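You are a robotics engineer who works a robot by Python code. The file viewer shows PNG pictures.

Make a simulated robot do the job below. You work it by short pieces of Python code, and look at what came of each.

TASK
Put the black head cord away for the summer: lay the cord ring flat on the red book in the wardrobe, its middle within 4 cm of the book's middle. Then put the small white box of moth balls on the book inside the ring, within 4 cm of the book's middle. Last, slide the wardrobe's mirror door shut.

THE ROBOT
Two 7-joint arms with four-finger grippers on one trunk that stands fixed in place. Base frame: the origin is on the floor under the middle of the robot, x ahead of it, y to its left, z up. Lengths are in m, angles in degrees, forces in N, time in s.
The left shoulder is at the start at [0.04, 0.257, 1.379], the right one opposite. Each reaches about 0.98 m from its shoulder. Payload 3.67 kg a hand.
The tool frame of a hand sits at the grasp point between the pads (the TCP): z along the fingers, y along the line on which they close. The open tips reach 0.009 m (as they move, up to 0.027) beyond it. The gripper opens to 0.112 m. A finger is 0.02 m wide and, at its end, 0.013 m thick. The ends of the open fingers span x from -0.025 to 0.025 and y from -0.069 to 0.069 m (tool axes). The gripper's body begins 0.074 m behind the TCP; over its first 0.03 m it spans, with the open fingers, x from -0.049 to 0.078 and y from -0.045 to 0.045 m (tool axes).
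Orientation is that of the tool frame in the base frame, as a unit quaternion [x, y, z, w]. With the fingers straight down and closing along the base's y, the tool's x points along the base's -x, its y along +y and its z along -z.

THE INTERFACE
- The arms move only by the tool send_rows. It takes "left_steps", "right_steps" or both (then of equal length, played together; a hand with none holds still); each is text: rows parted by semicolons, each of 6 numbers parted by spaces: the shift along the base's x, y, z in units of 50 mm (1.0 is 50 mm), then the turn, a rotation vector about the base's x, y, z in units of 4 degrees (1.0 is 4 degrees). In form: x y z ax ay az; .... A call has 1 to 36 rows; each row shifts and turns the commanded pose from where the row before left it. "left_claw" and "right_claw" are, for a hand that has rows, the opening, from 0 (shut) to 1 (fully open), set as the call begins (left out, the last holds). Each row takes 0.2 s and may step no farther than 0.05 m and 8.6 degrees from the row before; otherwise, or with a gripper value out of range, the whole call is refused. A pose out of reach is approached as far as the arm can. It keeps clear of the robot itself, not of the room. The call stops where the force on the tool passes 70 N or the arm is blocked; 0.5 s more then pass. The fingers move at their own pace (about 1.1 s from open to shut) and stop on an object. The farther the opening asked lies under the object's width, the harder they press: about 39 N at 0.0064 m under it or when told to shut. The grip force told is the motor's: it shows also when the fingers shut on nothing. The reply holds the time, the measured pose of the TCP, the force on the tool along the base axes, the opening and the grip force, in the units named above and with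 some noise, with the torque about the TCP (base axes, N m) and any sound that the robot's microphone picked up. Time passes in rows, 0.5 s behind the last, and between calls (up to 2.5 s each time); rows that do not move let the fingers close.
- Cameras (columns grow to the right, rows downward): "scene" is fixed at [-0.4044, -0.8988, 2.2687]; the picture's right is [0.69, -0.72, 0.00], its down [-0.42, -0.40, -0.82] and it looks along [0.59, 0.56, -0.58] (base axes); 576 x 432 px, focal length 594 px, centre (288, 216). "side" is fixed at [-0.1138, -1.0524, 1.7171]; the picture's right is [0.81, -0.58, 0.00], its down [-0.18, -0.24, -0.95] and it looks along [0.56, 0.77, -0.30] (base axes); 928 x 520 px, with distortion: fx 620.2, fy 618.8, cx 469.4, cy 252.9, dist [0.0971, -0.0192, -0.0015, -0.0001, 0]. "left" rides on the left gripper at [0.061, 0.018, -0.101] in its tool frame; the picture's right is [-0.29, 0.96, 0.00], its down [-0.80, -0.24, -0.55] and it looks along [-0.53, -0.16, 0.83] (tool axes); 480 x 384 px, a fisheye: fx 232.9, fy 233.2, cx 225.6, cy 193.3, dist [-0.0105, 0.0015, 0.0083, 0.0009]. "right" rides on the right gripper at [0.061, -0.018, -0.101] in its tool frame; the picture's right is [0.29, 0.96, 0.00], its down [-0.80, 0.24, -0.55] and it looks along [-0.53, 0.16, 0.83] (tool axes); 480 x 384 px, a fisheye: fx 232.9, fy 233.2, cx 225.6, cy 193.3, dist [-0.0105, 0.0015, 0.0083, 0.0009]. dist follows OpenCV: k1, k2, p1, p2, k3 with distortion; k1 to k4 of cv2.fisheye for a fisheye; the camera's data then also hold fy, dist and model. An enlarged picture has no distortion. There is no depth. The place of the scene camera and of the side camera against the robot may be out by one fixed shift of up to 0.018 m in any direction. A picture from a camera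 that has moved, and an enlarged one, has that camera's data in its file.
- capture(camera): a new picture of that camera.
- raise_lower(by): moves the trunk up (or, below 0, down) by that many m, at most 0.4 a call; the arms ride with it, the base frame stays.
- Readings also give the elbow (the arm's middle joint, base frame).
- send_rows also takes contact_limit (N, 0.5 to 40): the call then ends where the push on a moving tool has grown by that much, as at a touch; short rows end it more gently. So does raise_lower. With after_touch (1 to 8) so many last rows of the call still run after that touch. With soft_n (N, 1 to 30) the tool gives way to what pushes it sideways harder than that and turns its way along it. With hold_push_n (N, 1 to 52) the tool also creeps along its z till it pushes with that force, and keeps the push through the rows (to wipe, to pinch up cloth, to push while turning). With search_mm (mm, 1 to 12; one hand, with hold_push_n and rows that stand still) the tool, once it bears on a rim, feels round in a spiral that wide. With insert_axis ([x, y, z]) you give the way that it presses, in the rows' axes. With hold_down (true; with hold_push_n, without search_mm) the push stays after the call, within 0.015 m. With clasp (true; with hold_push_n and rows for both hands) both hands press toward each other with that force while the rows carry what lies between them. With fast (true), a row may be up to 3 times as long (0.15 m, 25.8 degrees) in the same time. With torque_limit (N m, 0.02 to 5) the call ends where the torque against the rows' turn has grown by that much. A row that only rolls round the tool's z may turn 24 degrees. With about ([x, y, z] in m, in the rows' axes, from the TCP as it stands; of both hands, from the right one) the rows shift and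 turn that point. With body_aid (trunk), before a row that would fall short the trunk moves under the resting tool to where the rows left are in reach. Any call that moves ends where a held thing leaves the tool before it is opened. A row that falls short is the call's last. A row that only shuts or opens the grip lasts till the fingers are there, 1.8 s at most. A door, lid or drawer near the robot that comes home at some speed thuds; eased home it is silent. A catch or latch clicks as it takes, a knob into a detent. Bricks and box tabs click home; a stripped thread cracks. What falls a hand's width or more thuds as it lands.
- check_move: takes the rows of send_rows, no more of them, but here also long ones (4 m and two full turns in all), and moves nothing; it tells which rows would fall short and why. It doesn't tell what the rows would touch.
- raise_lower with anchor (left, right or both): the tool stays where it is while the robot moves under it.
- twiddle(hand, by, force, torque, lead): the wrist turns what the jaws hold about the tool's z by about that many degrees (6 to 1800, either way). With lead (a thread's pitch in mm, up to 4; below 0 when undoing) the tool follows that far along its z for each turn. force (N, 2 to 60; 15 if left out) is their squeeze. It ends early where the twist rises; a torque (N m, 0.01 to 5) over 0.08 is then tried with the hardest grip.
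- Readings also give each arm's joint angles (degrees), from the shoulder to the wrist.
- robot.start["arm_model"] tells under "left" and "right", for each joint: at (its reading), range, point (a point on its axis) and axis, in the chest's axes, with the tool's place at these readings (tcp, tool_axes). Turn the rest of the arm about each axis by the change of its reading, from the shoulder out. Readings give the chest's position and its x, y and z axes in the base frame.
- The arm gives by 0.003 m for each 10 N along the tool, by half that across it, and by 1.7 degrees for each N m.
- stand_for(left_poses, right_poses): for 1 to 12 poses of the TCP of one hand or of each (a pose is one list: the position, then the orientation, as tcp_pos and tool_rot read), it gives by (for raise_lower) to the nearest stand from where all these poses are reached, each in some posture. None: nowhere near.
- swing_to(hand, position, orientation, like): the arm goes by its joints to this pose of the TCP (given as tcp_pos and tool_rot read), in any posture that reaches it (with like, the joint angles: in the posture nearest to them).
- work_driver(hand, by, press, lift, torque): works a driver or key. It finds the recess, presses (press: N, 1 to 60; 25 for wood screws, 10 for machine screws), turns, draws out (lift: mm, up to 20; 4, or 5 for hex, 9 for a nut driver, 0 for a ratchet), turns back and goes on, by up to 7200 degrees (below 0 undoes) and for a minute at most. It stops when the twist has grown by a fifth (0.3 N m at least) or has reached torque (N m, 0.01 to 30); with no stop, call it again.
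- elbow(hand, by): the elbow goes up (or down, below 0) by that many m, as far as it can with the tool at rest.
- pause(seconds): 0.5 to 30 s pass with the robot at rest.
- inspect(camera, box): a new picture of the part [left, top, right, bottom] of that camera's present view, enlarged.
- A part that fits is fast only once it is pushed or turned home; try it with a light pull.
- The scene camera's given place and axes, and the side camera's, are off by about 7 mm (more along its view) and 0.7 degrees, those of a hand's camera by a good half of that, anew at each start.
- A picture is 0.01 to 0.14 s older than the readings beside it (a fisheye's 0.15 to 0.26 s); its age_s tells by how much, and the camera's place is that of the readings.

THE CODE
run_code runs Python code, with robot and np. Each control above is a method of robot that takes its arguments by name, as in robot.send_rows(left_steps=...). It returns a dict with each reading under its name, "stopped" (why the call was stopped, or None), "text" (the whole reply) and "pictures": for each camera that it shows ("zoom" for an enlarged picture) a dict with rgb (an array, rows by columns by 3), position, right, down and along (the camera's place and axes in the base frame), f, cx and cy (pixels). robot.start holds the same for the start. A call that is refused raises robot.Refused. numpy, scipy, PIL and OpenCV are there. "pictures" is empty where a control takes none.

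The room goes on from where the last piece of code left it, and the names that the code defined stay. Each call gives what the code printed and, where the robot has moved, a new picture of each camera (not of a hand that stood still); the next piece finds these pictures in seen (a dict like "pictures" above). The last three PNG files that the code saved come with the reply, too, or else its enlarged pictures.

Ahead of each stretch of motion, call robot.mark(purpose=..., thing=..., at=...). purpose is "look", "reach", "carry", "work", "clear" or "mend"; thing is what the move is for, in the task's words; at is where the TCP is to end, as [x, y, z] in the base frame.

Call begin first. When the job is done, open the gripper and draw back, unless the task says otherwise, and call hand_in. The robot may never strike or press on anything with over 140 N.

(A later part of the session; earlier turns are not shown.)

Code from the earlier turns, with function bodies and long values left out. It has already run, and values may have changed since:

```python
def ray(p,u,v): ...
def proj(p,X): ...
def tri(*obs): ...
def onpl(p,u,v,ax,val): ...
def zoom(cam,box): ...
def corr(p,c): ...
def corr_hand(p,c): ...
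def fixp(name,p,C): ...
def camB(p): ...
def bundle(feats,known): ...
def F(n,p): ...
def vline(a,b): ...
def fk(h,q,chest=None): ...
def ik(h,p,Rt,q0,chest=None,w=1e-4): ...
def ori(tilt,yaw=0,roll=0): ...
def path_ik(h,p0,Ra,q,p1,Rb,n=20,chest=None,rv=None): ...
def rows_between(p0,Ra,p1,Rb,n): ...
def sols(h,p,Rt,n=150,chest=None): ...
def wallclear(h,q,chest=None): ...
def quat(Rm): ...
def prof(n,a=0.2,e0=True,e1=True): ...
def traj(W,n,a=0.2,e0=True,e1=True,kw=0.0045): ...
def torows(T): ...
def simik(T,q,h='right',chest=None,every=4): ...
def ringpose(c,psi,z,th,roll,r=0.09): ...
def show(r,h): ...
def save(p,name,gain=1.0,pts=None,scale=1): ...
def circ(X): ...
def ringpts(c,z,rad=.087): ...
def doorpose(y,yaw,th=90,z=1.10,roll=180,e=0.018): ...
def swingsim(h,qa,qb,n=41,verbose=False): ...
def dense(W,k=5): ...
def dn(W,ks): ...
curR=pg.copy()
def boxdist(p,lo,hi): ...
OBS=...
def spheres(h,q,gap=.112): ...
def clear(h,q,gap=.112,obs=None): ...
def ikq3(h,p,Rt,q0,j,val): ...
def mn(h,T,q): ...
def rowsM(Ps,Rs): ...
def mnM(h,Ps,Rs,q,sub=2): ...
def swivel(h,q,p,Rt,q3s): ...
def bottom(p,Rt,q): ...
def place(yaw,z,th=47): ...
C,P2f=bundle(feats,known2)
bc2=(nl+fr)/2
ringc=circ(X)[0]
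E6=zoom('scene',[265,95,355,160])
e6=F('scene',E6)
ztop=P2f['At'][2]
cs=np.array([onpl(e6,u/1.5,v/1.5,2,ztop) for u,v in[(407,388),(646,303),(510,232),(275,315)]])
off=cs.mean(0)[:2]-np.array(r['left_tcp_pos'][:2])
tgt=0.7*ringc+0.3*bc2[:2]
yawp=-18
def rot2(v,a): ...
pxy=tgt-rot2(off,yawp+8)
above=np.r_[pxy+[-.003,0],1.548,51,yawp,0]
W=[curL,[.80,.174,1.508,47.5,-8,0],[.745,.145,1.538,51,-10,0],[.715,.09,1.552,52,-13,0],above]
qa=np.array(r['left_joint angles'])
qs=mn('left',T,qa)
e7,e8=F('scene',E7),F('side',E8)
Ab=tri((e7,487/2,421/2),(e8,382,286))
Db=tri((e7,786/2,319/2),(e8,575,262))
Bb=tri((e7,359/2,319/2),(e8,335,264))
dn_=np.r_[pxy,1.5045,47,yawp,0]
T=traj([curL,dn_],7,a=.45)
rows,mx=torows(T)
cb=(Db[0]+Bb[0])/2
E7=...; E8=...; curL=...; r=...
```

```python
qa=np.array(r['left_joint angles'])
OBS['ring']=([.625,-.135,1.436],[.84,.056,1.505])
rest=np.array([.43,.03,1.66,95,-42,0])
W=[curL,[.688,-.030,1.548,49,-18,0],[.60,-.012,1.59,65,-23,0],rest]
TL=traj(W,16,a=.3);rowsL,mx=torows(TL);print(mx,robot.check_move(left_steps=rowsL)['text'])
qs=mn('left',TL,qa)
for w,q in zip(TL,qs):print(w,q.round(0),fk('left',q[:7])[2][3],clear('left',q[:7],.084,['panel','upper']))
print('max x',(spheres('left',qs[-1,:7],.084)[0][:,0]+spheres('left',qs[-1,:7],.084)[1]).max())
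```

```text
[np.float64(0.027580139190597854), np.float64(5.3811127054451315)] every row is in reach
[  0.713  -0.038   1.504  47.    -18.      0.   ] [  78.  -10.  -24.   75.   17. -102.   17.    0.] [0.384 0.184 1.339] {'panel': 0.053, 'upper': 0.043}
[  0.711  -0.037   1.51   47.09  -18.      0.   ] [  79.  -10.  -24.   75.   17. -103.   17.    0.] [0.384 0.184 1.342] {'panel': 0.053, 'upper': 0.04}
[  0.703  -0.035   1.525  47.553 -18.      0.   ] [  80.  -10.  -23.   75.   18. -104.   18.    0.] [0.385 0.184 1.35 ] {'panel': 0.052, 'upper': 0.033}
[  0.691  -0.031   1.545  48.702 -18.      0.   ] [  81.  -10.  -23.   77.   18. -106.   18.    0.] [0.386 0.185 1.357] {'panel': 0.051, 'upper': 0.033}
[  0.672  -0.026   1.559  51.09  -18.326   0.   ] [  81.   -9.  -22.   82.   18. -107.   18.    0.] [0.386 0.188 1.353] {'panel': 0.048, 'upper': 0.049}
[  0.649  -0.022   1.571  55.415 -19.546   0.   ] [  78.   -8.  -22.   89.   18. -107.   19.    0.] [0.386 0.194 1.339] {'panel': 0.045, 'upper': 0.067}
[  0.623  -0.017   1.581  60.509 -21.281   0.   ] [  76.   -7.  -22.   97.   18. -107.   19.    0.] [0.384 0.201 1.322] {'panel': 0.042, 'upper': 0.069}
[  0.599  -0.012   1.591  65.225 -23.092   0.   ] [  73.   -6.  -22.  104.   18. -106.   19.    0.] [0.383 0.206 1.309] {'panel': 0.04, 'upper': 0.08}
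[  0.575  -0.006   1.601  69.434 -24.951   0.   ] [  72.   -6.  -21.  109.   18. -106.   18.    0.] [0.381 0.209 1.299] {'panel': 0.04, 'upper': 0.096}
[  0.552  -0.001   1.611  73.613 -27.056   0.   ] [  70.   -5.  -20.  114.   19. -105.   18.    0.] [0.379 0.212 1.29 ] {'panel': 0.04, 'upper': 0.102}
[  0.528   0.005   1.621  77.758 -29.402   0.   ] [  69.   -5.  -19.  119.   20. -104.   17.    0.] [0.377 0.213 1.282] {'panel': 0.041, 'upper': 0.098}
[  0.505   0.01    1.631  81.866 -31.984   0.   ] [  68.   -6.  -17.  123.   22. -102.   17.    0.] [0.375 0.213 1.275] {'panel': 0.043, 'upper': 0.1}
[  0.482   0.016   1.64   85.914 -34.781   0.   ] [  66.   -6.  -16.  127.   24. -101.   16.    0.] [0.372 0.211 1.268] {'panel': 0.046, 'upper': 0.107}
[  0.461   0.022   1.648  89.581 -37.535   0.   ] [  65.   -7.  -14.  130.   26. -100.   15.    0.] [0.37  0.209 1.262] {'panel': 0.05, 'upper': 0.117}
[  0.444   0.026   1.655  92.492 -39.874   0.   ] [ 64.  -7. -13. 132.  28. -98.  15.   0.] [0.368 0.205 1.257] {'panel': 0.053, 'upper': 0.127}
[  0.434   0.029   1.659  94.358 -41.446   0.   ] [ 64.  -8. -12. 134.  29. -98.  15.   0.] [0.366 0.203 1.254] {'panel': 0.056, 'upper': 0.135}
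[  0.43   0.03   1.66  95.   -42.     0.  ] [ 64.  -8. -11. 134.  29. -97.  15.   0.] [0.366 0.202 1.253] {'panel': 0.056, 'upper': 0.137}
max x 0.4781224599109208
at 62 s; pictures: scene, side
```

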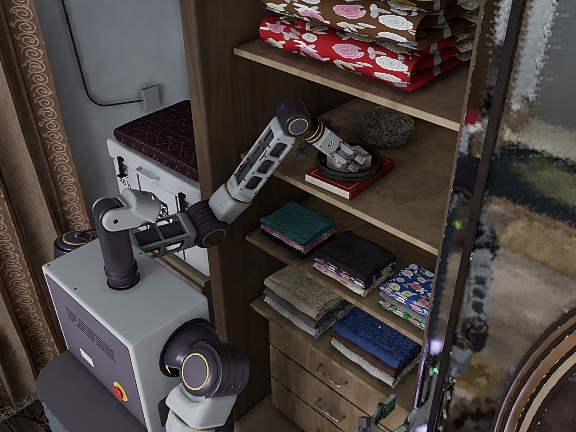

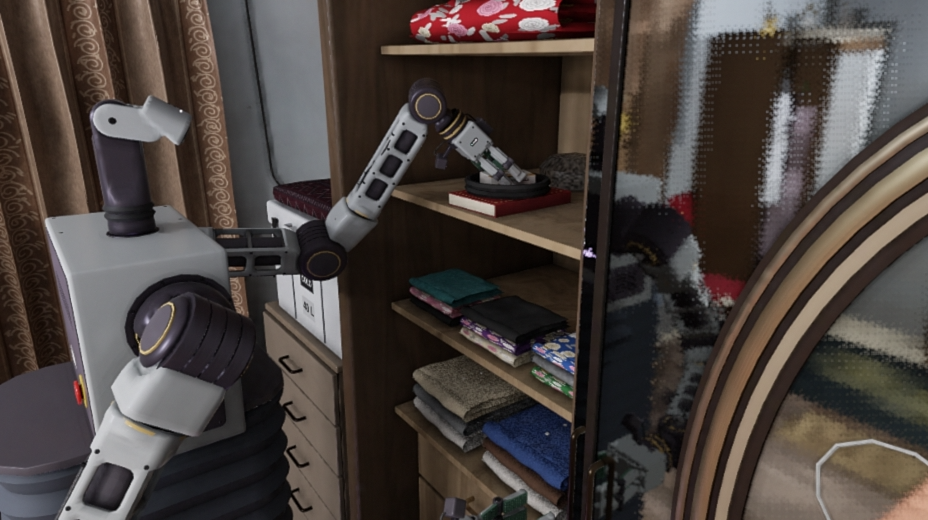

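```python
rest=np.array([.43,.03,1.69,97,-42,0])
W=[curL,[.690,-.031,1.548,49,-18,0],[.60,-.012,1.59,65,-23,0],rest]
TL=traj(W,16,a=.3);rowsL,mx=torows(TL);chk=robot.check_move(left_steps=rowsL)['text'];print(mx,chk)
qs=mn('left',TL,qa);print(min(min(clear('left',q[:7],.084,['panel','upper']).values()) for q in qs))
robot.mark(purpose='clear',thing='box of moth balls',at=rest[:3].tolist())
r=robot.send_rows(left_steps='0 0 0 0 0 0',left_claw=0.085/0.112);show(r,'left')
if 'every row' in chk and r['left_finger_gap']>0.08:
    r=robot.send_rows(left_steps=rowsL);show(r,'left');curL=rest.copy()
    E7=zoom('scene',[298,132,402,210]);E8=zoom('side',[420,130,600,240]);save(E7,'e7.png',1.6,scale=2);save(E8,'e8.png',1.6)
```

```text
[np.float64(0.029091092079001665), np.float64(5.517137799992373)] every row is in reach
0.032
{'stopped': None, 'clock': 62.9, 'left_tcp_pos': [0.7136, -0.0385, 1.5045], 'left_tool_rot': [0.145, 0.905, -0.058, 0.395], 'left_wrist_force': [-0.2, -0.1, 0.1], 'left_mean force': [-0.02, -0.04, -0.04], 'left_ft_torque': [0.02, -0.04, -0.04], 'left_finger_gap': 0.0858, 'left_grasp_force': 0.0, 'left_joint angles': [77.9, -9.4, -24.1, 76.1, 17.1, -102.8, 17.5], 'left_elbow': [0.3844, 0.186, 1.3369], "left joints allow a turn about the tool's z of": [210.0, -80.0], 'chest position': [0.0052, -0.0019, 1.3829]}
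["left joints allow a turn about the tool's z of: [210.0, -80.0]"]
{'stopped': None, 'clock': 66.5, 'left_tcp_pos': [0.4317, 0.0303, 1.6905], 'left_tool_rot': [0.237, 0.62, -0.268, 0.698], 'left_wrist_force': [-0.1, 0.1, 0.5], 'left_ft_torque': [0.0, 0.05, 0.01], 'left_finger_gap': 0.0858, 'left_grasp_force': 0.1, 'left_joint angles': [67.3, -7.0, -10.9, 132.2, 29.9, -96.1, 16.1], 'left_elbow': [0.373, 0.2081, 1.2751], "left joints allow a turn about the tool's z of": [230.0, -40.0], 'chest position': [0.0031, -0.0007, 1.3858]}
["left joints allow a turn about the tool's z of: [230.0, -40.0]"]
at 66 s; pictures: scene, right, left, side, e7.png, e8.png
```

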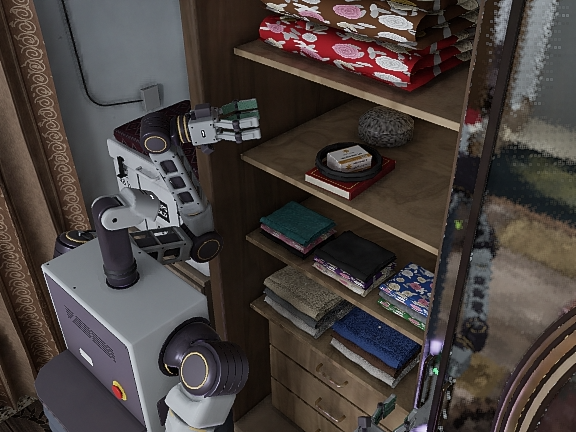

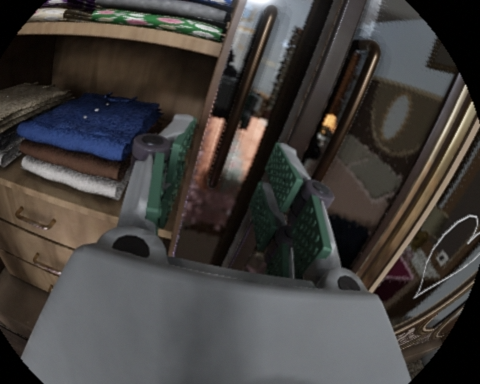

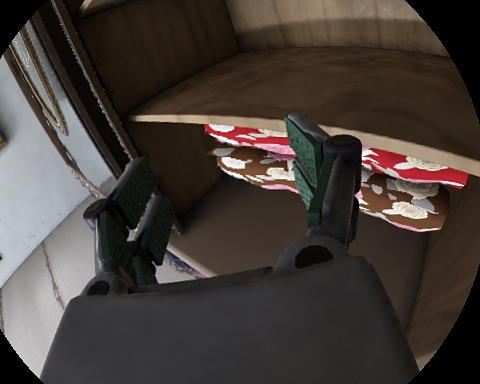

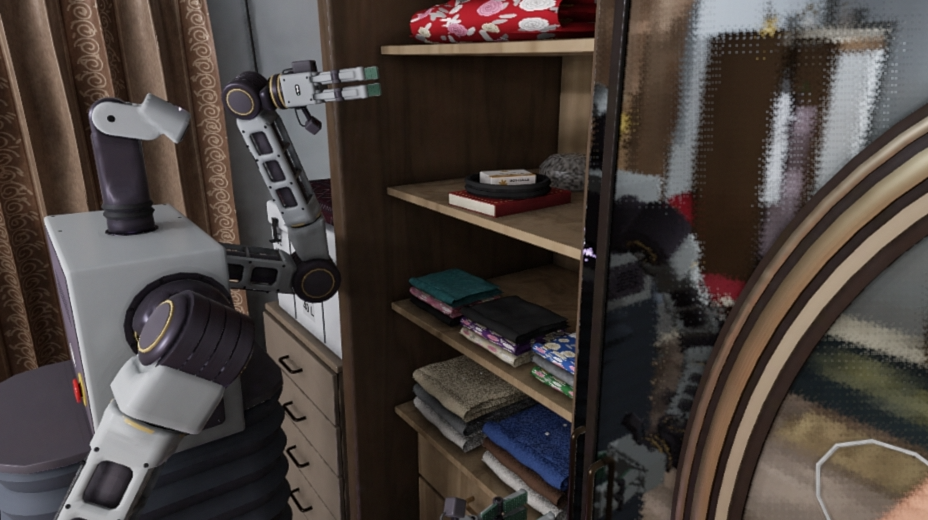

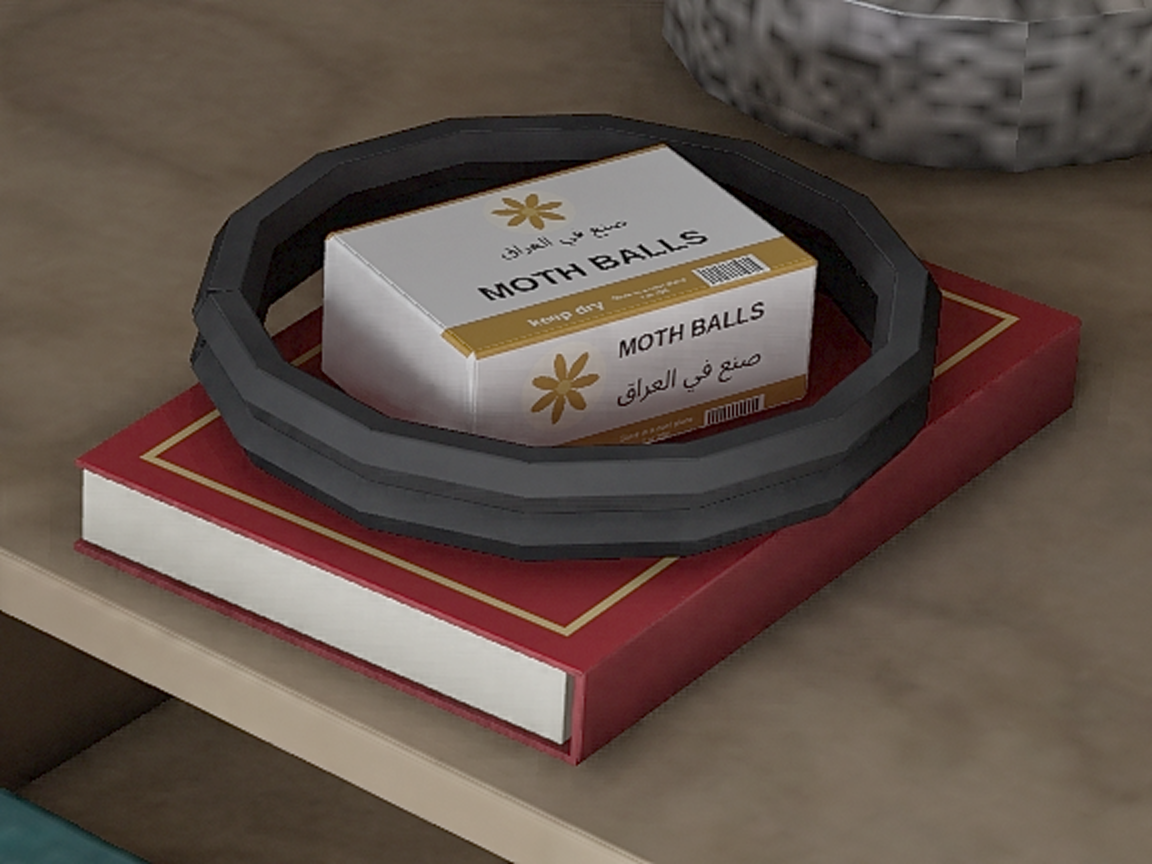

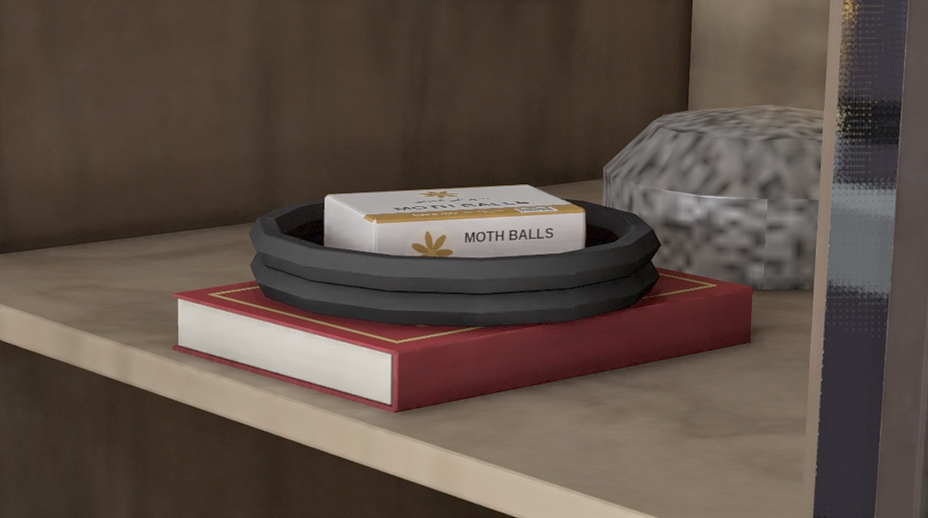

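```python
e7,e8=F('scene',E7),F('side',E8)
cs=[tri((e7,a/2,b/2),(e8,c,d))[0] for a,b,c,d in[(472,357,375,222),(817,263,585,210),(667,144,531,184),(326,236,326,194)]];print(np.array(cs))
bk=[tri((e7,a/2,b/2),(e8,c,d))[0] for a,b,c,d in[(77,463,174,294),(583,676,398,351),(1081,320,752,286)]];print(np.array(bk))
bcf=(bk[0]+bk[2])/2
uv2=[(213,291),(234,228),(324,165),(455,130),(598,128),(742,153),(856,204),(920,268),(918,338),(838,408),(698,452),(526,462),(374,424),(252,362)]
rcf,rr=circ(np.array([onpl(e7,u/2,v/2,2,bcf[2]+.03) for u,v in uv2]))
print('book',bcf,'ring',rcf,rr.mean(),np.linalg.norm(rcf-bcf[:2]),'box',np.mean(cs,0),np.linalg.norm(np.mean(cs,0)[:2]-bcf[:2]))
R6=robot.capture(camera='right')['pictures']['right'];K1=zoom('right',[165,0,395,230]);K1['B']=camB(R6)
K2=zoom('scene',[400,320,480,432]);K3=zoom('side',[555,415,625,520])
HX=np.array([[.518,-.462,z] for z in np.arange(1.0,1.2,.02)]+[[.470,-.542,z] for z in np.arange(1.0,1.2,.02)]+[[.50,-.505,z] for z in np.arange(1.0,1.2,.04)]+[[.545,-.432,z] for z in np.arange(1.0,1.2,.04)])
save(K1,'k1.png',1.6,scale=2,pts=proj(F('right',K1),HX));save(K2,'k2.png',1.6,scale=2,pts=proj(F('scene',K2),HX));save(K3,'k3.png',1.8,pts=proj(F('side',K3),HX))
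```

```text
[[ 0.665 -0.056  1.504]
 [ 0.756 -0.089  1.505]
 [ 0.779 -0.025  1.506]
 [ 0.684  0.006  1.506]]
[[ 0.613  0.023  1.465]
 [ 0.622 -0.127  1.465]
 [ 0.836 -0.114  1.466]]
book [ 0.724 -0.046  1.466] ring [ 0.719 -0.042] 0.08497256484732288 0.00673468516169497 box [ 0.721 -0.041  1.505] 0.005670317451430714
at 66 s; pictures: k1.png, k2.png, k3.png
```

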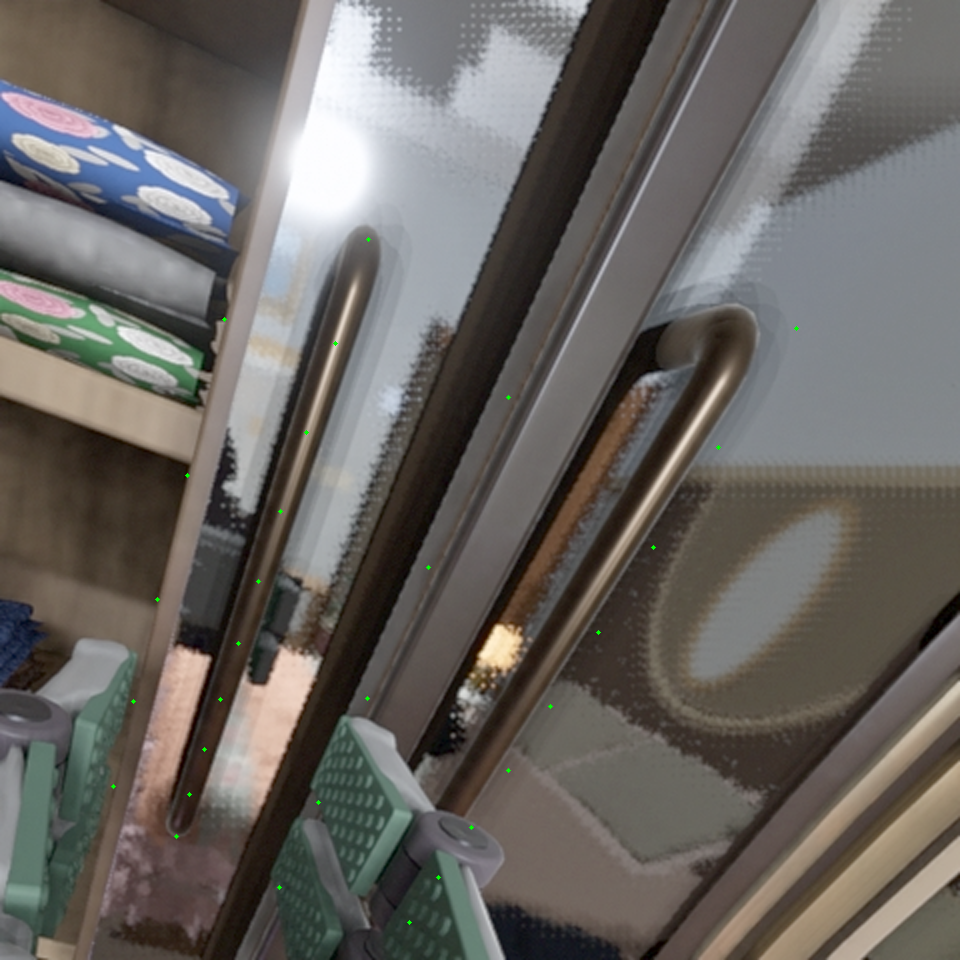

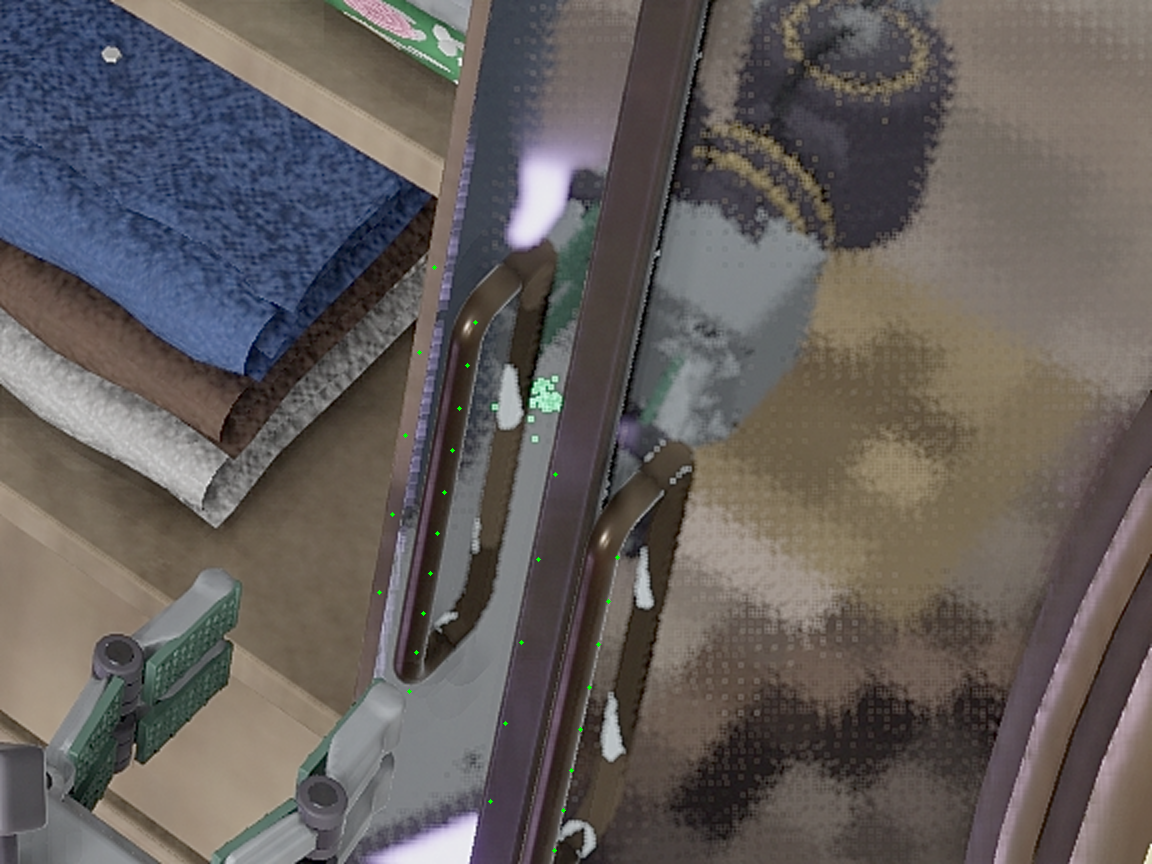

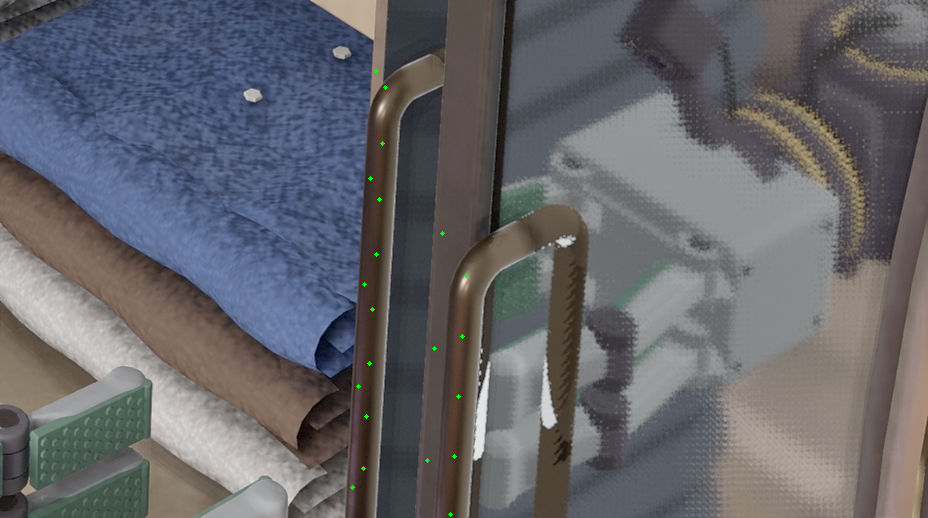

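```python
k1,k2,k3=F('right',K1),F('scene',K2),F('side',K3)
a,b,c=(k1,305/2,430/2),(k2,448/2,450/2),(k3,379,250)
print('rear bar',vline(a,b),vline(a,c),vline(b,c))
a2,b2,c2=(k1,620/2,545/2),(k2,590/2,640/2),(k3,462,400)
print('front bar',vline(a2,b2),vline(a2,c2),vline(b2,c2))
print('rear foot',tri((k2,519/2,268/2),(k3,441,68)),'front foot',tri((k2,658/2,468/2),(k3,524,236),(k1,672/2,345/2)))
# front door's left face: back edge, front edge
print('front door back edge',vline((k1,470/2,440/2),(k2,553/2,440/2)),vline((k1,470/2,440/2),(k3,434,290)))
print('front door frame right',vline((k1,600/2,385/2),(k2,622/2,380/2)))
print('rear door front-left edge',vline((k1,222/2,420/2),(k2,436/2,350/2)),'rear back-left',vline((k1,200/2,420/2),(k2,418/2,350/2)))
o,d=ray(k1,289/2,430/2);o2,d2=ray(k1,322/2,430/2);print('bar dia',np.arccos(d@d2)*np.linalg.norm(np.array([.52,-.46,1.14])-o))
qr=np.array(r['right_joint angles']);print(qr,r['right_tcp_pos'])
```

```text
rear bar [ 0.517 -0.461] [ 0.52  -0.462] [ 0.523 -0.458]
front bar [ 0.475 -0.537] [ 0.476 -0.538] [ 0.479 -0.535]
rear foot (array([ 0.55 , -0.457,  1.173]), [0.0017, 0.0017]) front foot (array([ 0.502, -0.536,  1.18 ]), [0.0043, 0.0035, 0.0013])
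front door back edge [ 0.502 -0.501] [ 0.502 -0.501]
front door frame right [ 0.494 -0.522]
rear door front-left edge [ 0.543 -0.439] rear back-left [ 0.544 -0.432]
bar dia 0.009218119779016756
[-37.8   0.4  31.9 123.3 -70.4  26.1 -90.3] [0.4254, -0.4613, 1.0608]
at 66 s; pictures: none, as the robot has not moved
```

```python
def dp(y,yaw,z=1.06,th=90,e=0.015):
    Rt=ori(th,yaw,180);return np.r_[np.array([.519,y,z])-e*Rt[:,2],th,yaw,180]
for z,z0 in((1.06,1.06),(1.08,1.08),(1.045,1.045)):
  for y1,y2 in((0,0),(8,15),(15,15),(15,25),(20,20),(5,5)):
    W=[curR,dp(-.461,0,z),dp(-.15,y1,z),dp(.25,y2,z)]
    T=dn(W,[3,14,18]);t=robot.check_move(right_steps=torows(T)[0])['text']
    qs=mn('right',T,qr)
    print(z,y1,y2,qs[17].round(0),qs[-1].round(0),'|',t[:130])
```

```text
1.06 0 0 [ -34.  -18.   -9.  124. -125.    3.  -75.    0.] [  4. -23. -57.  72. -97. -59. -94.   0.] | right hand would fall short: row 23 (row 23: the arm would meet the robot's body; short by 0.011 m and 0.0 degrees; another postur
1.06 8 15 [ -32.  -12.   -7.  125. -121.   10.  -73.    0.] [ -10.  -23.  -45.   84. -107.  -29.  -97.    0.] | right hand would fall short: row 26 (row 26: the arm would meet the robot's body; short by 0.023 m and 0.0 degrees; another postur
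1.06 15 15 [ -31.   -4.   -5.  125. -115.   13.  -70.    0.] [ -10.  -23.  -45.   84. -107.  -29.  -97.    0.] | right hand would fall short: row 29 (row 29: the arm would meet the robot's body; short by 0.023 m and 0.0 degrees; another postur
1.06 15 25 [ -31.   -4.   -5.  125. -115.   13.  -70.    0.] [ -13.  -22.  -41.   89.  -99.  -13. -106.    0.] | every row is in reach
1.06 20 20 [ -29.    3.   -5.  124. -110.   15.  -70.    0.] [ -11.  -22.  -43.   87. -104.  -21. -100.    0.] | right hand would fall short: row 35 (row 35: the arm would meet the robot's body; short by 0.007 m and 0.0 degrees; another postur
1.06 5 5 [ -33.  -14.   -8.  124. -122.    7.  -74.    0.] [  -2.  -23.  -52.   77. -102.  -48.  -95.    0.] | right hand would fall short: row 24 (row 24: the arm would meet the robot's body; short by 0.009 m and 0.0 degrees; another postur
1.08 0 0 [ -35.  -22.   -9.  126. -135.    6.  -68.    0.] [  4. -23. -57.  75. -95. -59. -97.   0.] | right hand would fall short: row 32 (row 32: the arm would meet the robot's body; short by 0.015 m and 0.0 degrees; another postur
1.08 8 15 [ -33.  -14.   -7.  127. -130.   12.  -65.    0.] [  -9.  -23.  -46.   87. -101.  -30. -103.    0.] | right hand would fall short: row 35 (row 35: the arm would meet the robot's body; short by 0.022 m and 0.0 degrees; another postur
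1.08 15 15 [ -31.   -5.   -5.  128. -124.   16.  -62.    0.] [  -8.  -22.  -47.   87.  -99.  -31. -103.    0.] | right hand would fall short: row 35 (row 35: the arm would meet the robot's body; short by 0.021 m and 0.0 degrees; another postur
1.08 15 25 [ -31.   -5.   -5.  128. -124.   16.  -62.    0.] [ -10.  -19.  -44.   92.  -85.  -18. -117.    0.] | every row is in reach
1.08 20 20 [ -29.    2.   -5.  127. -118.   17.  -61.    0.] [ -10.  -21.  -45.   89.  -95.  -23. -108.    0.] | right hand would fall short: row 35 (row 35: the arm would meet the robot's body; short by 0.007 m and 0.0 degrees; another postur
1.08 5 5 [ -33.  -17.   -8.  127. -132.   10.  -66.    0.] [ -2. -23. -53.  79. -99. -48. -99.   0.] | right hand would fall short: row 33 (row 33: the arm would meet the robot's body; short by 0.01 m and 0.0 degrees; another posture
1.045 0 0 [ -33.  -14.  -10.  121. -115.   -1.  -83.    0.] [  4. -23. -56.  70. -98. -59. -91.   0.] | right hand would fall short: row 21 (row 21: the arm would meet the robot's body; short by 0.007 m and 0.0 degrees; another postur
1.045 8 15 [ -32.   -9.   -7.  122. -111.    7.  -80.    0.] [  -9.  -23.  -45.   82. -110.  -29.  -93.    0.] | right hand would fall short: row 24 (row 24: the arm would meet the robot's body; short by 0.009 m and 0.0 degrees; another postur
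1.045 15 15 [ -30.   -2.   -6.  123. -107.   12.  -78.    0.] [  -9.  -23.  -45.   82. -110.  -29.  -93.    0.] | right hand would fall short: row 27 (row 27: the arm would meet the robot's body; short by 0.01 m and 0.0 degrees; another posture
1.045 15 25 [ -30.   -2.   -6.  123. -107.   12.  -78.    0.] [ -13.  -23.  -39.   87. -111.  -12.  -95.    0.] | every row is in reach
1.045 20 20 [ -29.    3.   -5.  122. -102.   14.  -78.    0.] [ -12.  -23.  -42.   85. -112.  -20.  -94.    0.] | right hand would fall short: row 31 (row 31: the arm would meet the robot's body; short by 0.022 m and 0.0 degrees; another postur
1.045 5 5 [ -32.  -11.   -8.  122. -112.    4.  -82.    0.] [  -2.  -23.  -52.   74. -104.  -48.  -92.    0.] | right hand would fall short: row 23 (row 23: the arm would meet the robot's body; short by 0.009 m and 0.0 degrees; another postur
at 66 s; pictures: scene, side
```

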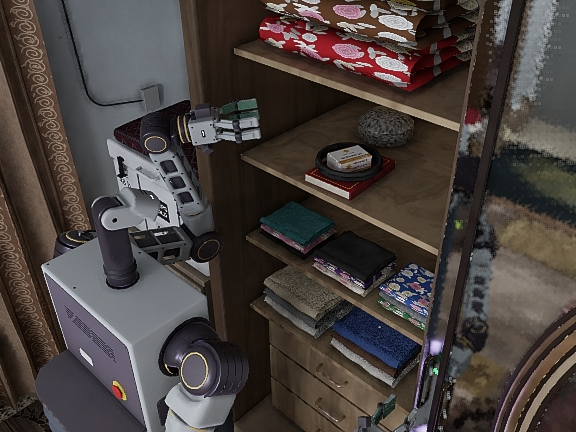

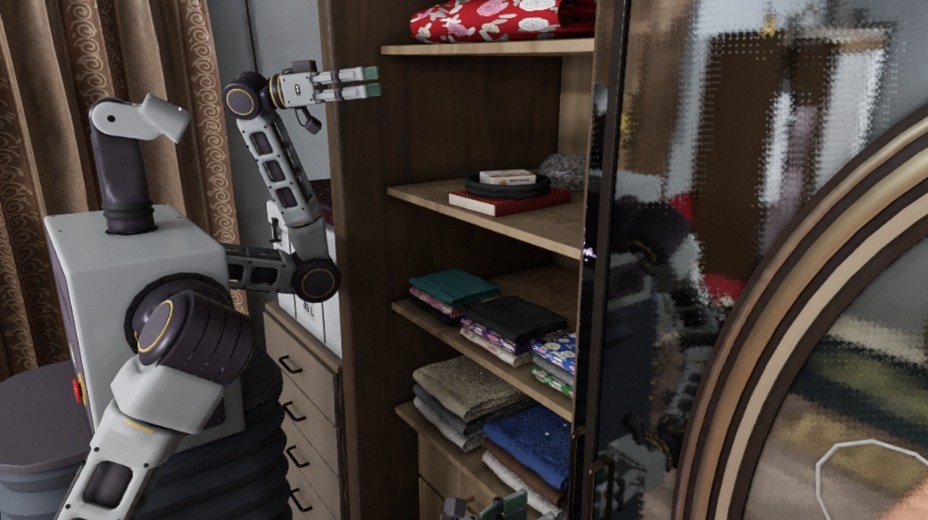

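```python
def dp(y,yaw,z=1.07,th=90,e=0.017):
    Rt=ori(th,yaw,180);return np.r_[np.array([.519,y,z])-e*Rt[:,2],th,yaw,180]
for z in(1.06,1.08,1.10):
  for y1,y2 in((12,25),(15,25),(15,28),(18,28),(15,30),(20,30),(20,33)):
    out=[]
    for dx in(0,-.006):
        W=[curR,dp(-.461,0,z),dp(-.15,y1,z),dp(.255,y2,z)];W=np.array(W);W[1:,0]+=dx
        T=dn(W,[3,14,18]);t=robot.check_move(right_steps=torows(T)[0])['text'];out.append('ok' if 'every row' in t else t[29:100])
    print(z,y1,y2,out)
```

```text
1.06 12 25 ['ok', 'ok']
1.06 15 25 ['ok', 'ok']
1.06 15 28 ['ok', 'ok']
1.06 18 28 ['ok', 'ok']
1.06 15 30 ['ok', 'ok']
1.06 20 30 ['ok', 'ok']
1.06 20 33 ['ok', 'ok']
1.08 12 25 ['ok', 'ok']
1.08 15 25 ['ok', 'ok']
1.08 15 28 ['ok', 'ok']
1.08 18 28 ['ok', 'ok']
1.08 15 30 ['ok', 'ok']
1.08 20 30 ['ok', 'ok']
1.08 20 33 ['ok', 'ok']
1.1 12 25 ['ok', 'ok']
1.1 15 25 ['ok', 'ok']
1.1 15 28 ['ok', 'ok']
1.1 18 28 ['ok', 'ok']
1.1 15 30 ['ok', 'ok']
1.1 20 30 ['ok', 'ok']
1.1 20 33 ['ok', 'ok']
at 66 s; pictures: scene, side
```

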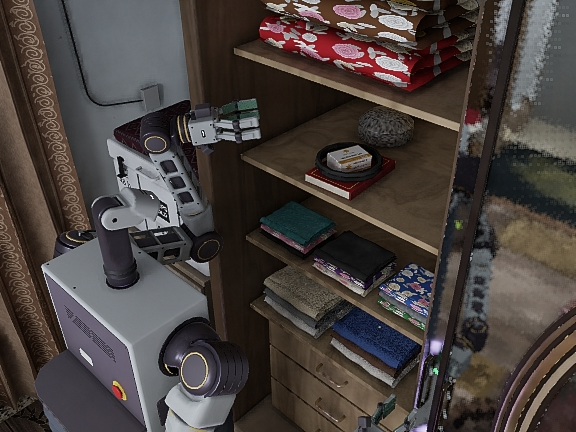

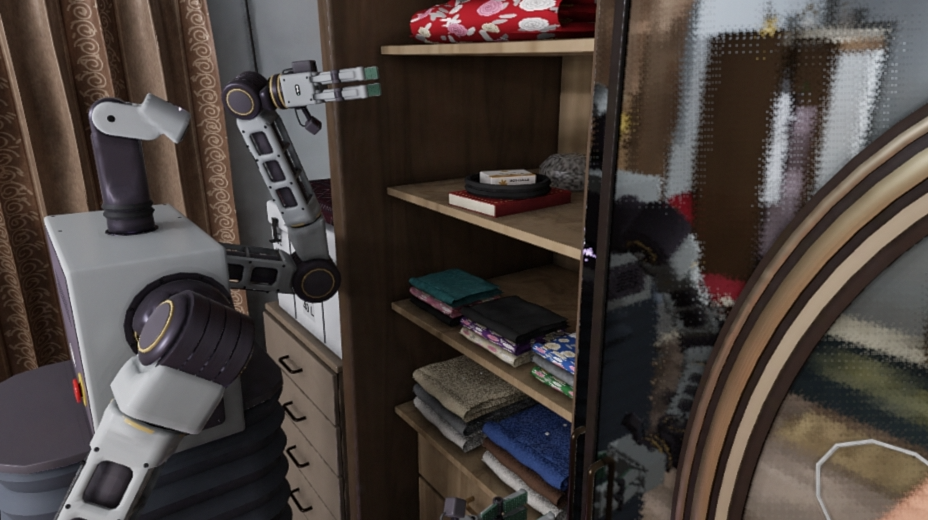

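```python
g=dp(-.461,0,1.07,e=.016)
T=traj([curR,g],7,a=.45);rows,mx=torows(T);print(mx,robot.check_move(right_steps=rows)['text'])
robot.mark(purpose='reach',thing='mirror door',at=g[:3].tolist())
r=robot.send_rows(right_steps=rows,right_claw=0.029/0.112);show(r,'right');curR=g.copy()
R7=robot.capture(camera='right')['pictures']['right'];K1=zoom('right',[150,60,330,260]);K2=zoom('scene',[395,335,465,432]);K3=zoom('side',[540,440,630,520])
save(K1,'k1.png',1.6,scale=1.5);save(K2,'k2.png',1.6,scale=2);save(K3,'k3.png',1.8)
```

```text
[np.float64(0.01614025149469596), 0] every row is in reach
{'stopped': None, 'clock': 68.2, 'right_tcp_pos': [0.5009, -0.4605, 1.071], 'right_tool_rot': [0.707, -0.001, 0.707, -0.001], 'right_wrist_force': [0.3, 0.0, -0.4], 'right_ft_torque': [-0.02, -0.03, 0.05], 'right_finger_gap': 0.0292, 'right_grasp_force': 0.1, 'right_joint angles': [-30.8, 13.0, 24.4, 118.5, -79.4, 14.7, -77.2], 'right_elbow': [-0.1084, -0.3495, 1.0745], "right joints allow a turn about the tool's z of": [360.0, -100.0], 'chest position': [0.0032, -0.0023, 1.386]}
["right joints allow a turn about the tool's z of: [360.0, -100.0]"]
at 68 s; pictures: scene, right, side, k1.png, k2.png, k3.png
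```

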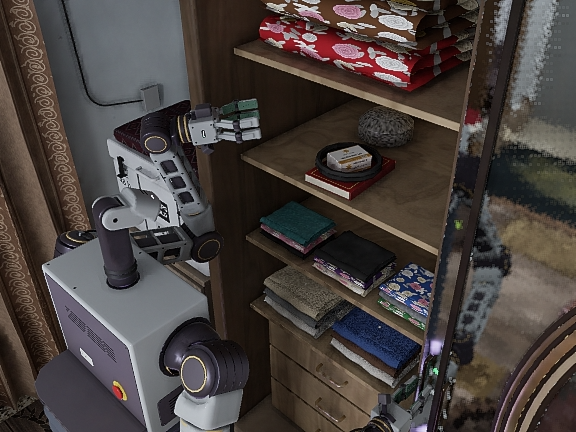

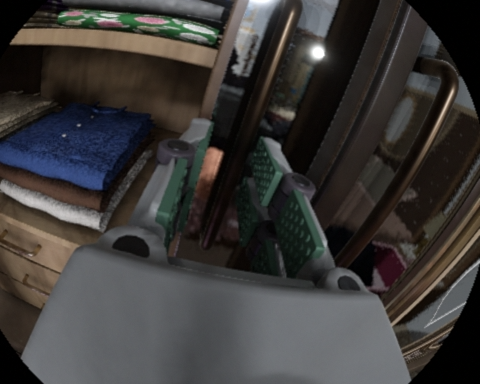

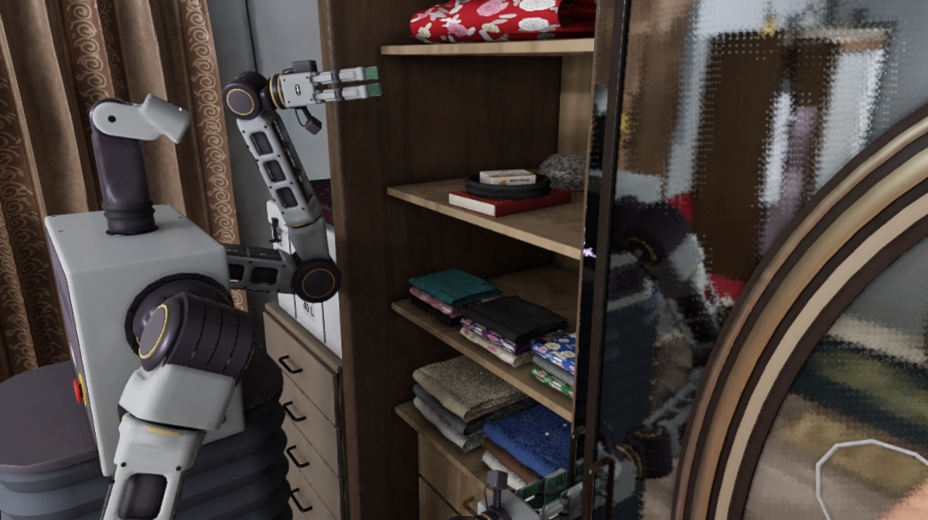

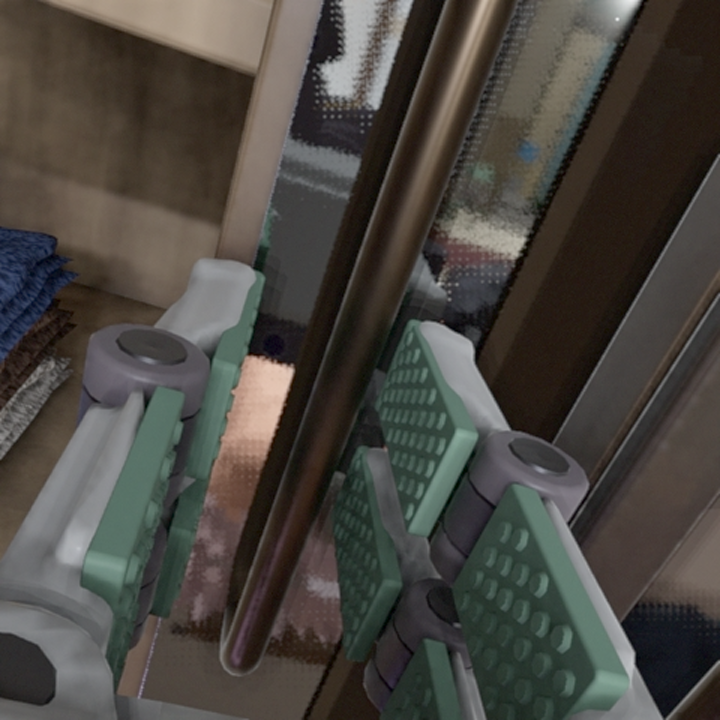

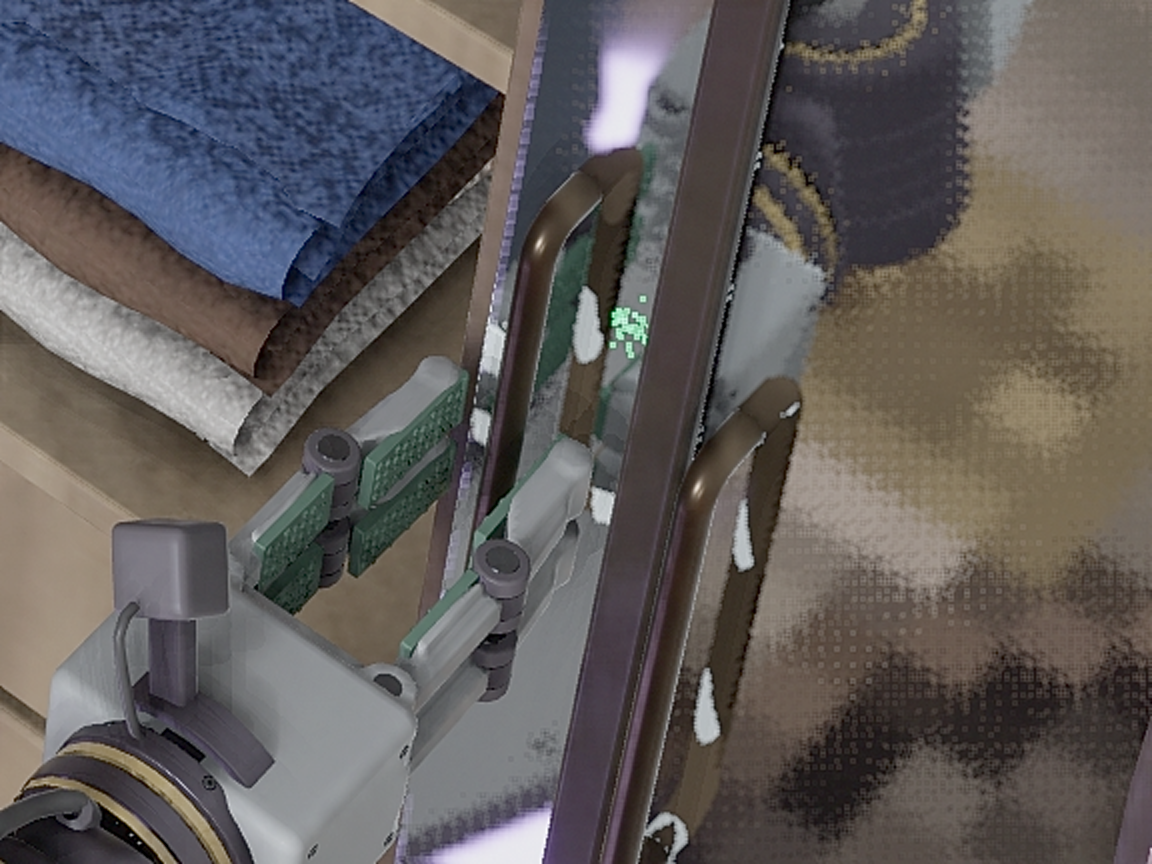

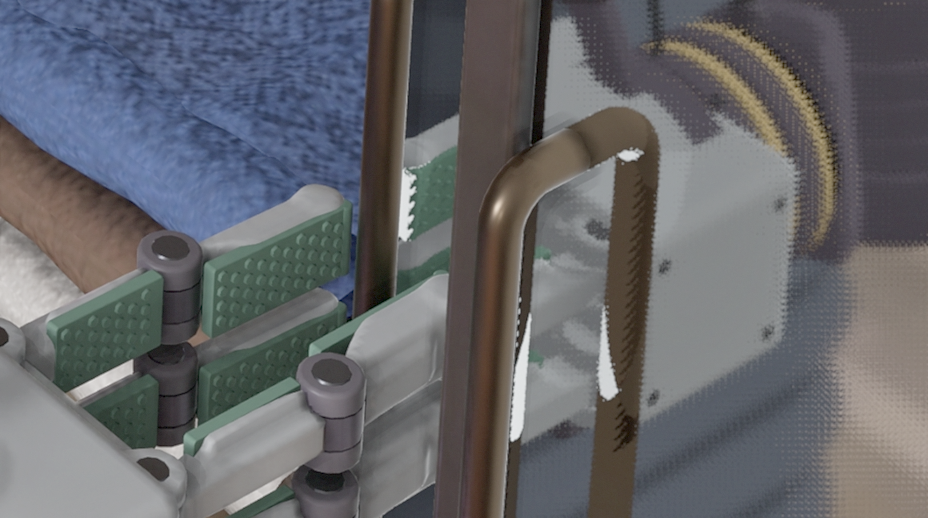

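```python
K1['B']=camB(R7);k1,k2,k3=F('right',K1),F('scene',K2),F('side',K3)
print('left tip',tri((k1,262/1.5,277/1.5),(k2,466/2,376/2),(k3,350,203)))
print('right tip',tri((k1,412/1.5,323/1.5),(k2,558/2,438/2)))
a,b,c=(k1,372/1.5,300/1.5),(k2,512/2,400/2),(k3,378,260)
print('bar',vline(a,b),vline(a,c),vline(b,c))
```

```text
left tip (array([ 0.527, -0.443,  1.098]), [0.0011, 0.0023, 0.0016])
right tip (array([ 0.525, -0.472,  1.099]), [0.001, 0.001])
bar [ 0.513 -0.462] [ 0.518 -0.463] [ 0.523 -0.457]
at 68 s; pictures: none, as the robot has not moved
```

```python
g=dp(-.461,0,1.07,e=.014)
robot.mark(purpose='reach',thing='mirror door',at=g[:3].tolist())
r=robot.send_rows(right_steps=torows(np.array([curR,g,g,g]))[0],right_claw=0.0055/0.112);show(r,'right');curR=g.copy()
def yawof(y):return float(np.interp(y,[-.461,-.15,.255],[0,16,28]))
ys=-.461+(.208+.461)*prof(30,.22)
T=np.array([dp(y,yawof(y),1.07,e=.014) for y in ys]);rows,mx=torows(T)
Tx=np.vstack([T,[dp(y,yawof(y),1.07,e=.014) for y in(.22,.235,.255)]])
chk=robot.check_move(right_steps=torows(Tx)[0])['text'];print(mx,chk)
if 'every row' in chk and 0.006<r['right_finger_gap']<0.014:
    robot.mark(purpose='work',thing='mirror door',at=T[-1,:3].tolist())
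    r=robot.send_rows(right_steps=rows);show(r,'right');curR=T[-1].copy();print(curR)
```

```text
{'stopped': None, 'clock': 69.1, 'right_tcp_pos': [0.5041, -0.4639, 1.072], 'right_tool_rot': [0.707, -0.003, 0.708, 0.003], 'right_wrist_force': [-2.2, -7.0, 0.8], 'right_mean force': [0.18, -6.39, 0.45], 'right_ft_torque': [-0.31, -0.19, 0.04], 'right_finger_gap': 0.0094, 'right_grasp_force': 26.5, 'right_joint angles': [-30.5, 13.4, 24.2, 118.2, -79.9, 13.9, -76.7], 'right_elbow': [-0.1061, -0.3499, 1.0755], "right joints allow a turn about the tool's z of": [360.0, -100.0], 'chest position': [0.0033, -0.0019, 1.385]}
["right joints allow a turn about the tool's z of: [360.0, -100.0]"]
[np.float64(0.026345253493902595), np.float64(1.364498301915711)] every row is in reach
{'stopped': None, 'clock': 75.9, 'right_tcp_pos': [0.5054, 0.1986, 1.0708], 'right_tool_rot': [0.688, 0.157, 0.69, -0.16], 'right_wrist_force': [-1.1, -8.0, 1.6], 'right_ft_torque': [0.09, -0.15, -0.12], 'right_finger_gap': 0.0094, 'right_grasp_force': 22.8, 'right_joint angles': [2.9, -0.6, -55.3, 97.9, -71.5, -31.1, -109.1], 'right_elbow': [0.0757, -0.2228, 1.0292], "right joints allow a turn about the tool's z of": [0.0, -140.0], 'chest position': [0.0037, -0.0009, 1.3832]}
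["right joints allow a turn about the tool's z of: [0.0, -140.0]"]
[  0.506   0.202   1.07   90.     26.607 180.   ]
at 76 s; pictures: scene, right, side
```

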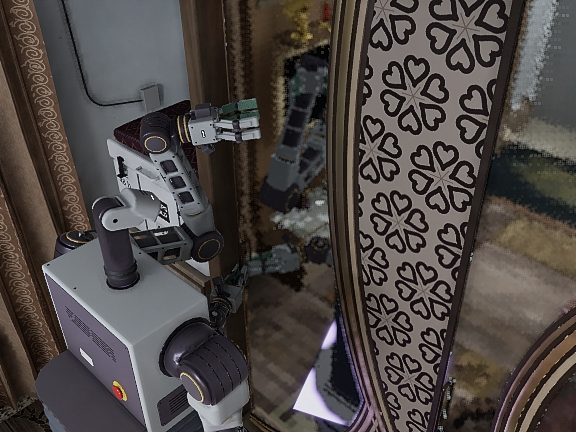

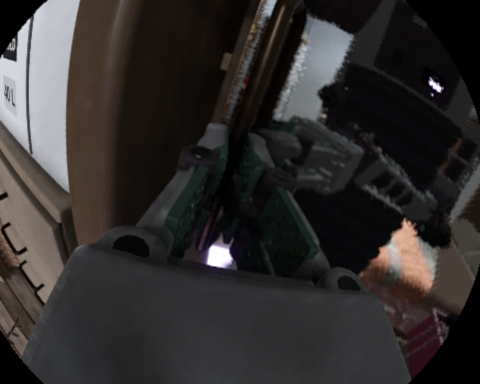

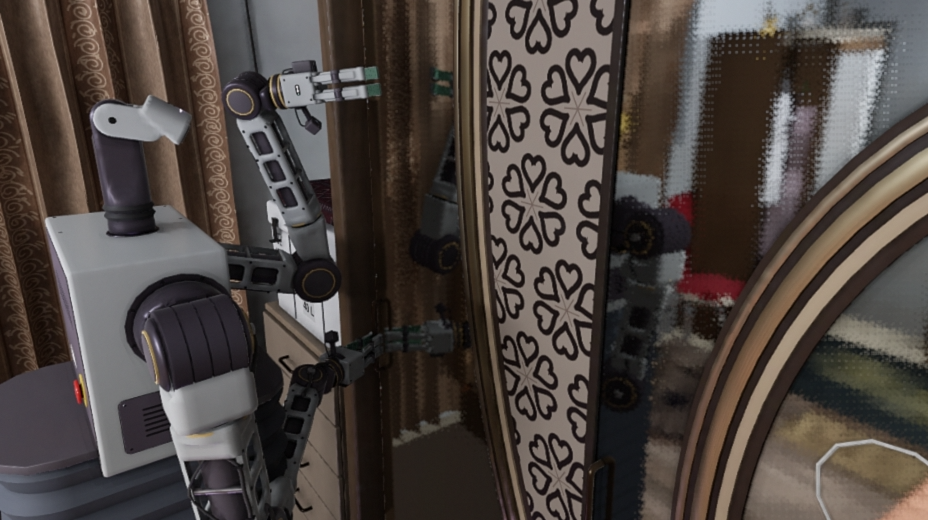

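```python
ys=np.arange(.208,.2565,.004)
T=np.array([dp(y,yawof(y),1.07,e=.014) for y in ys]);rows,mx=torows(T);print(robot.check_move(right_steps=rows)['text'])
robot.mark(purpose='work',thing='mirror door',at=dp(.242,27.6,1.07,e=.014)[:3].tolist())
r=robot.send_rows(right_steps=rows,contact_limit=12);show(r,'right')
R8=robot.capture(camera='right')['pictures']['right'];K1=zoom('right',[150,0,330,200]);K2=zoom('scene',[170,150,290,330]);K3=zoom('side',[320,220,440,380])
save(K1,'k1.png',1.8,scale=1.5);save(K2,'k2.png',1.8,scale=2);save(K3,'k3.png',2.0)
```

```text
every row is in reach
{'stopped': "stopped in row 11 (right hand): the force on the tool changed by as much as was asked; the commanded pose now lies on the row's line, as far along as the tool got", 'clock': 78.6, 'right_tcp_pos': [0.5052, 0.2295, 1.0722], 'right_tool_rot': [0.688, 0.163, 0.687, -0.165], 'right_wrist_force': [-0.2, -5.8, 2.0], 'right_ft_torque': [0.13, -0.16, -0.09], 'right_finger_gap': 0.0094, 'right_grasp_force': 22.8, 'right_joint angles': [5.8, -3.2, -57.7, 93.9, -71.6, -32.7, -107.8], 'right_elbow': [0.0916, -0.2101, 1.0335], "right joints allow a turn about the tool's z of": [0.0, -130.0], 'chest position': [0.0045, 0.0003, 1.3822]}
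["right joints allow a turn about the tool's z of: [0.0, -130.0]", 'heard: thud', "stopped in row 11 (right hand): the force on the tool changed by as much as was asked; the commanded pose now lies on the row's line, as far along as the tool got"]
at 79 s; pictures: scene, right, side, k1.png, k2.png, k3.png
```

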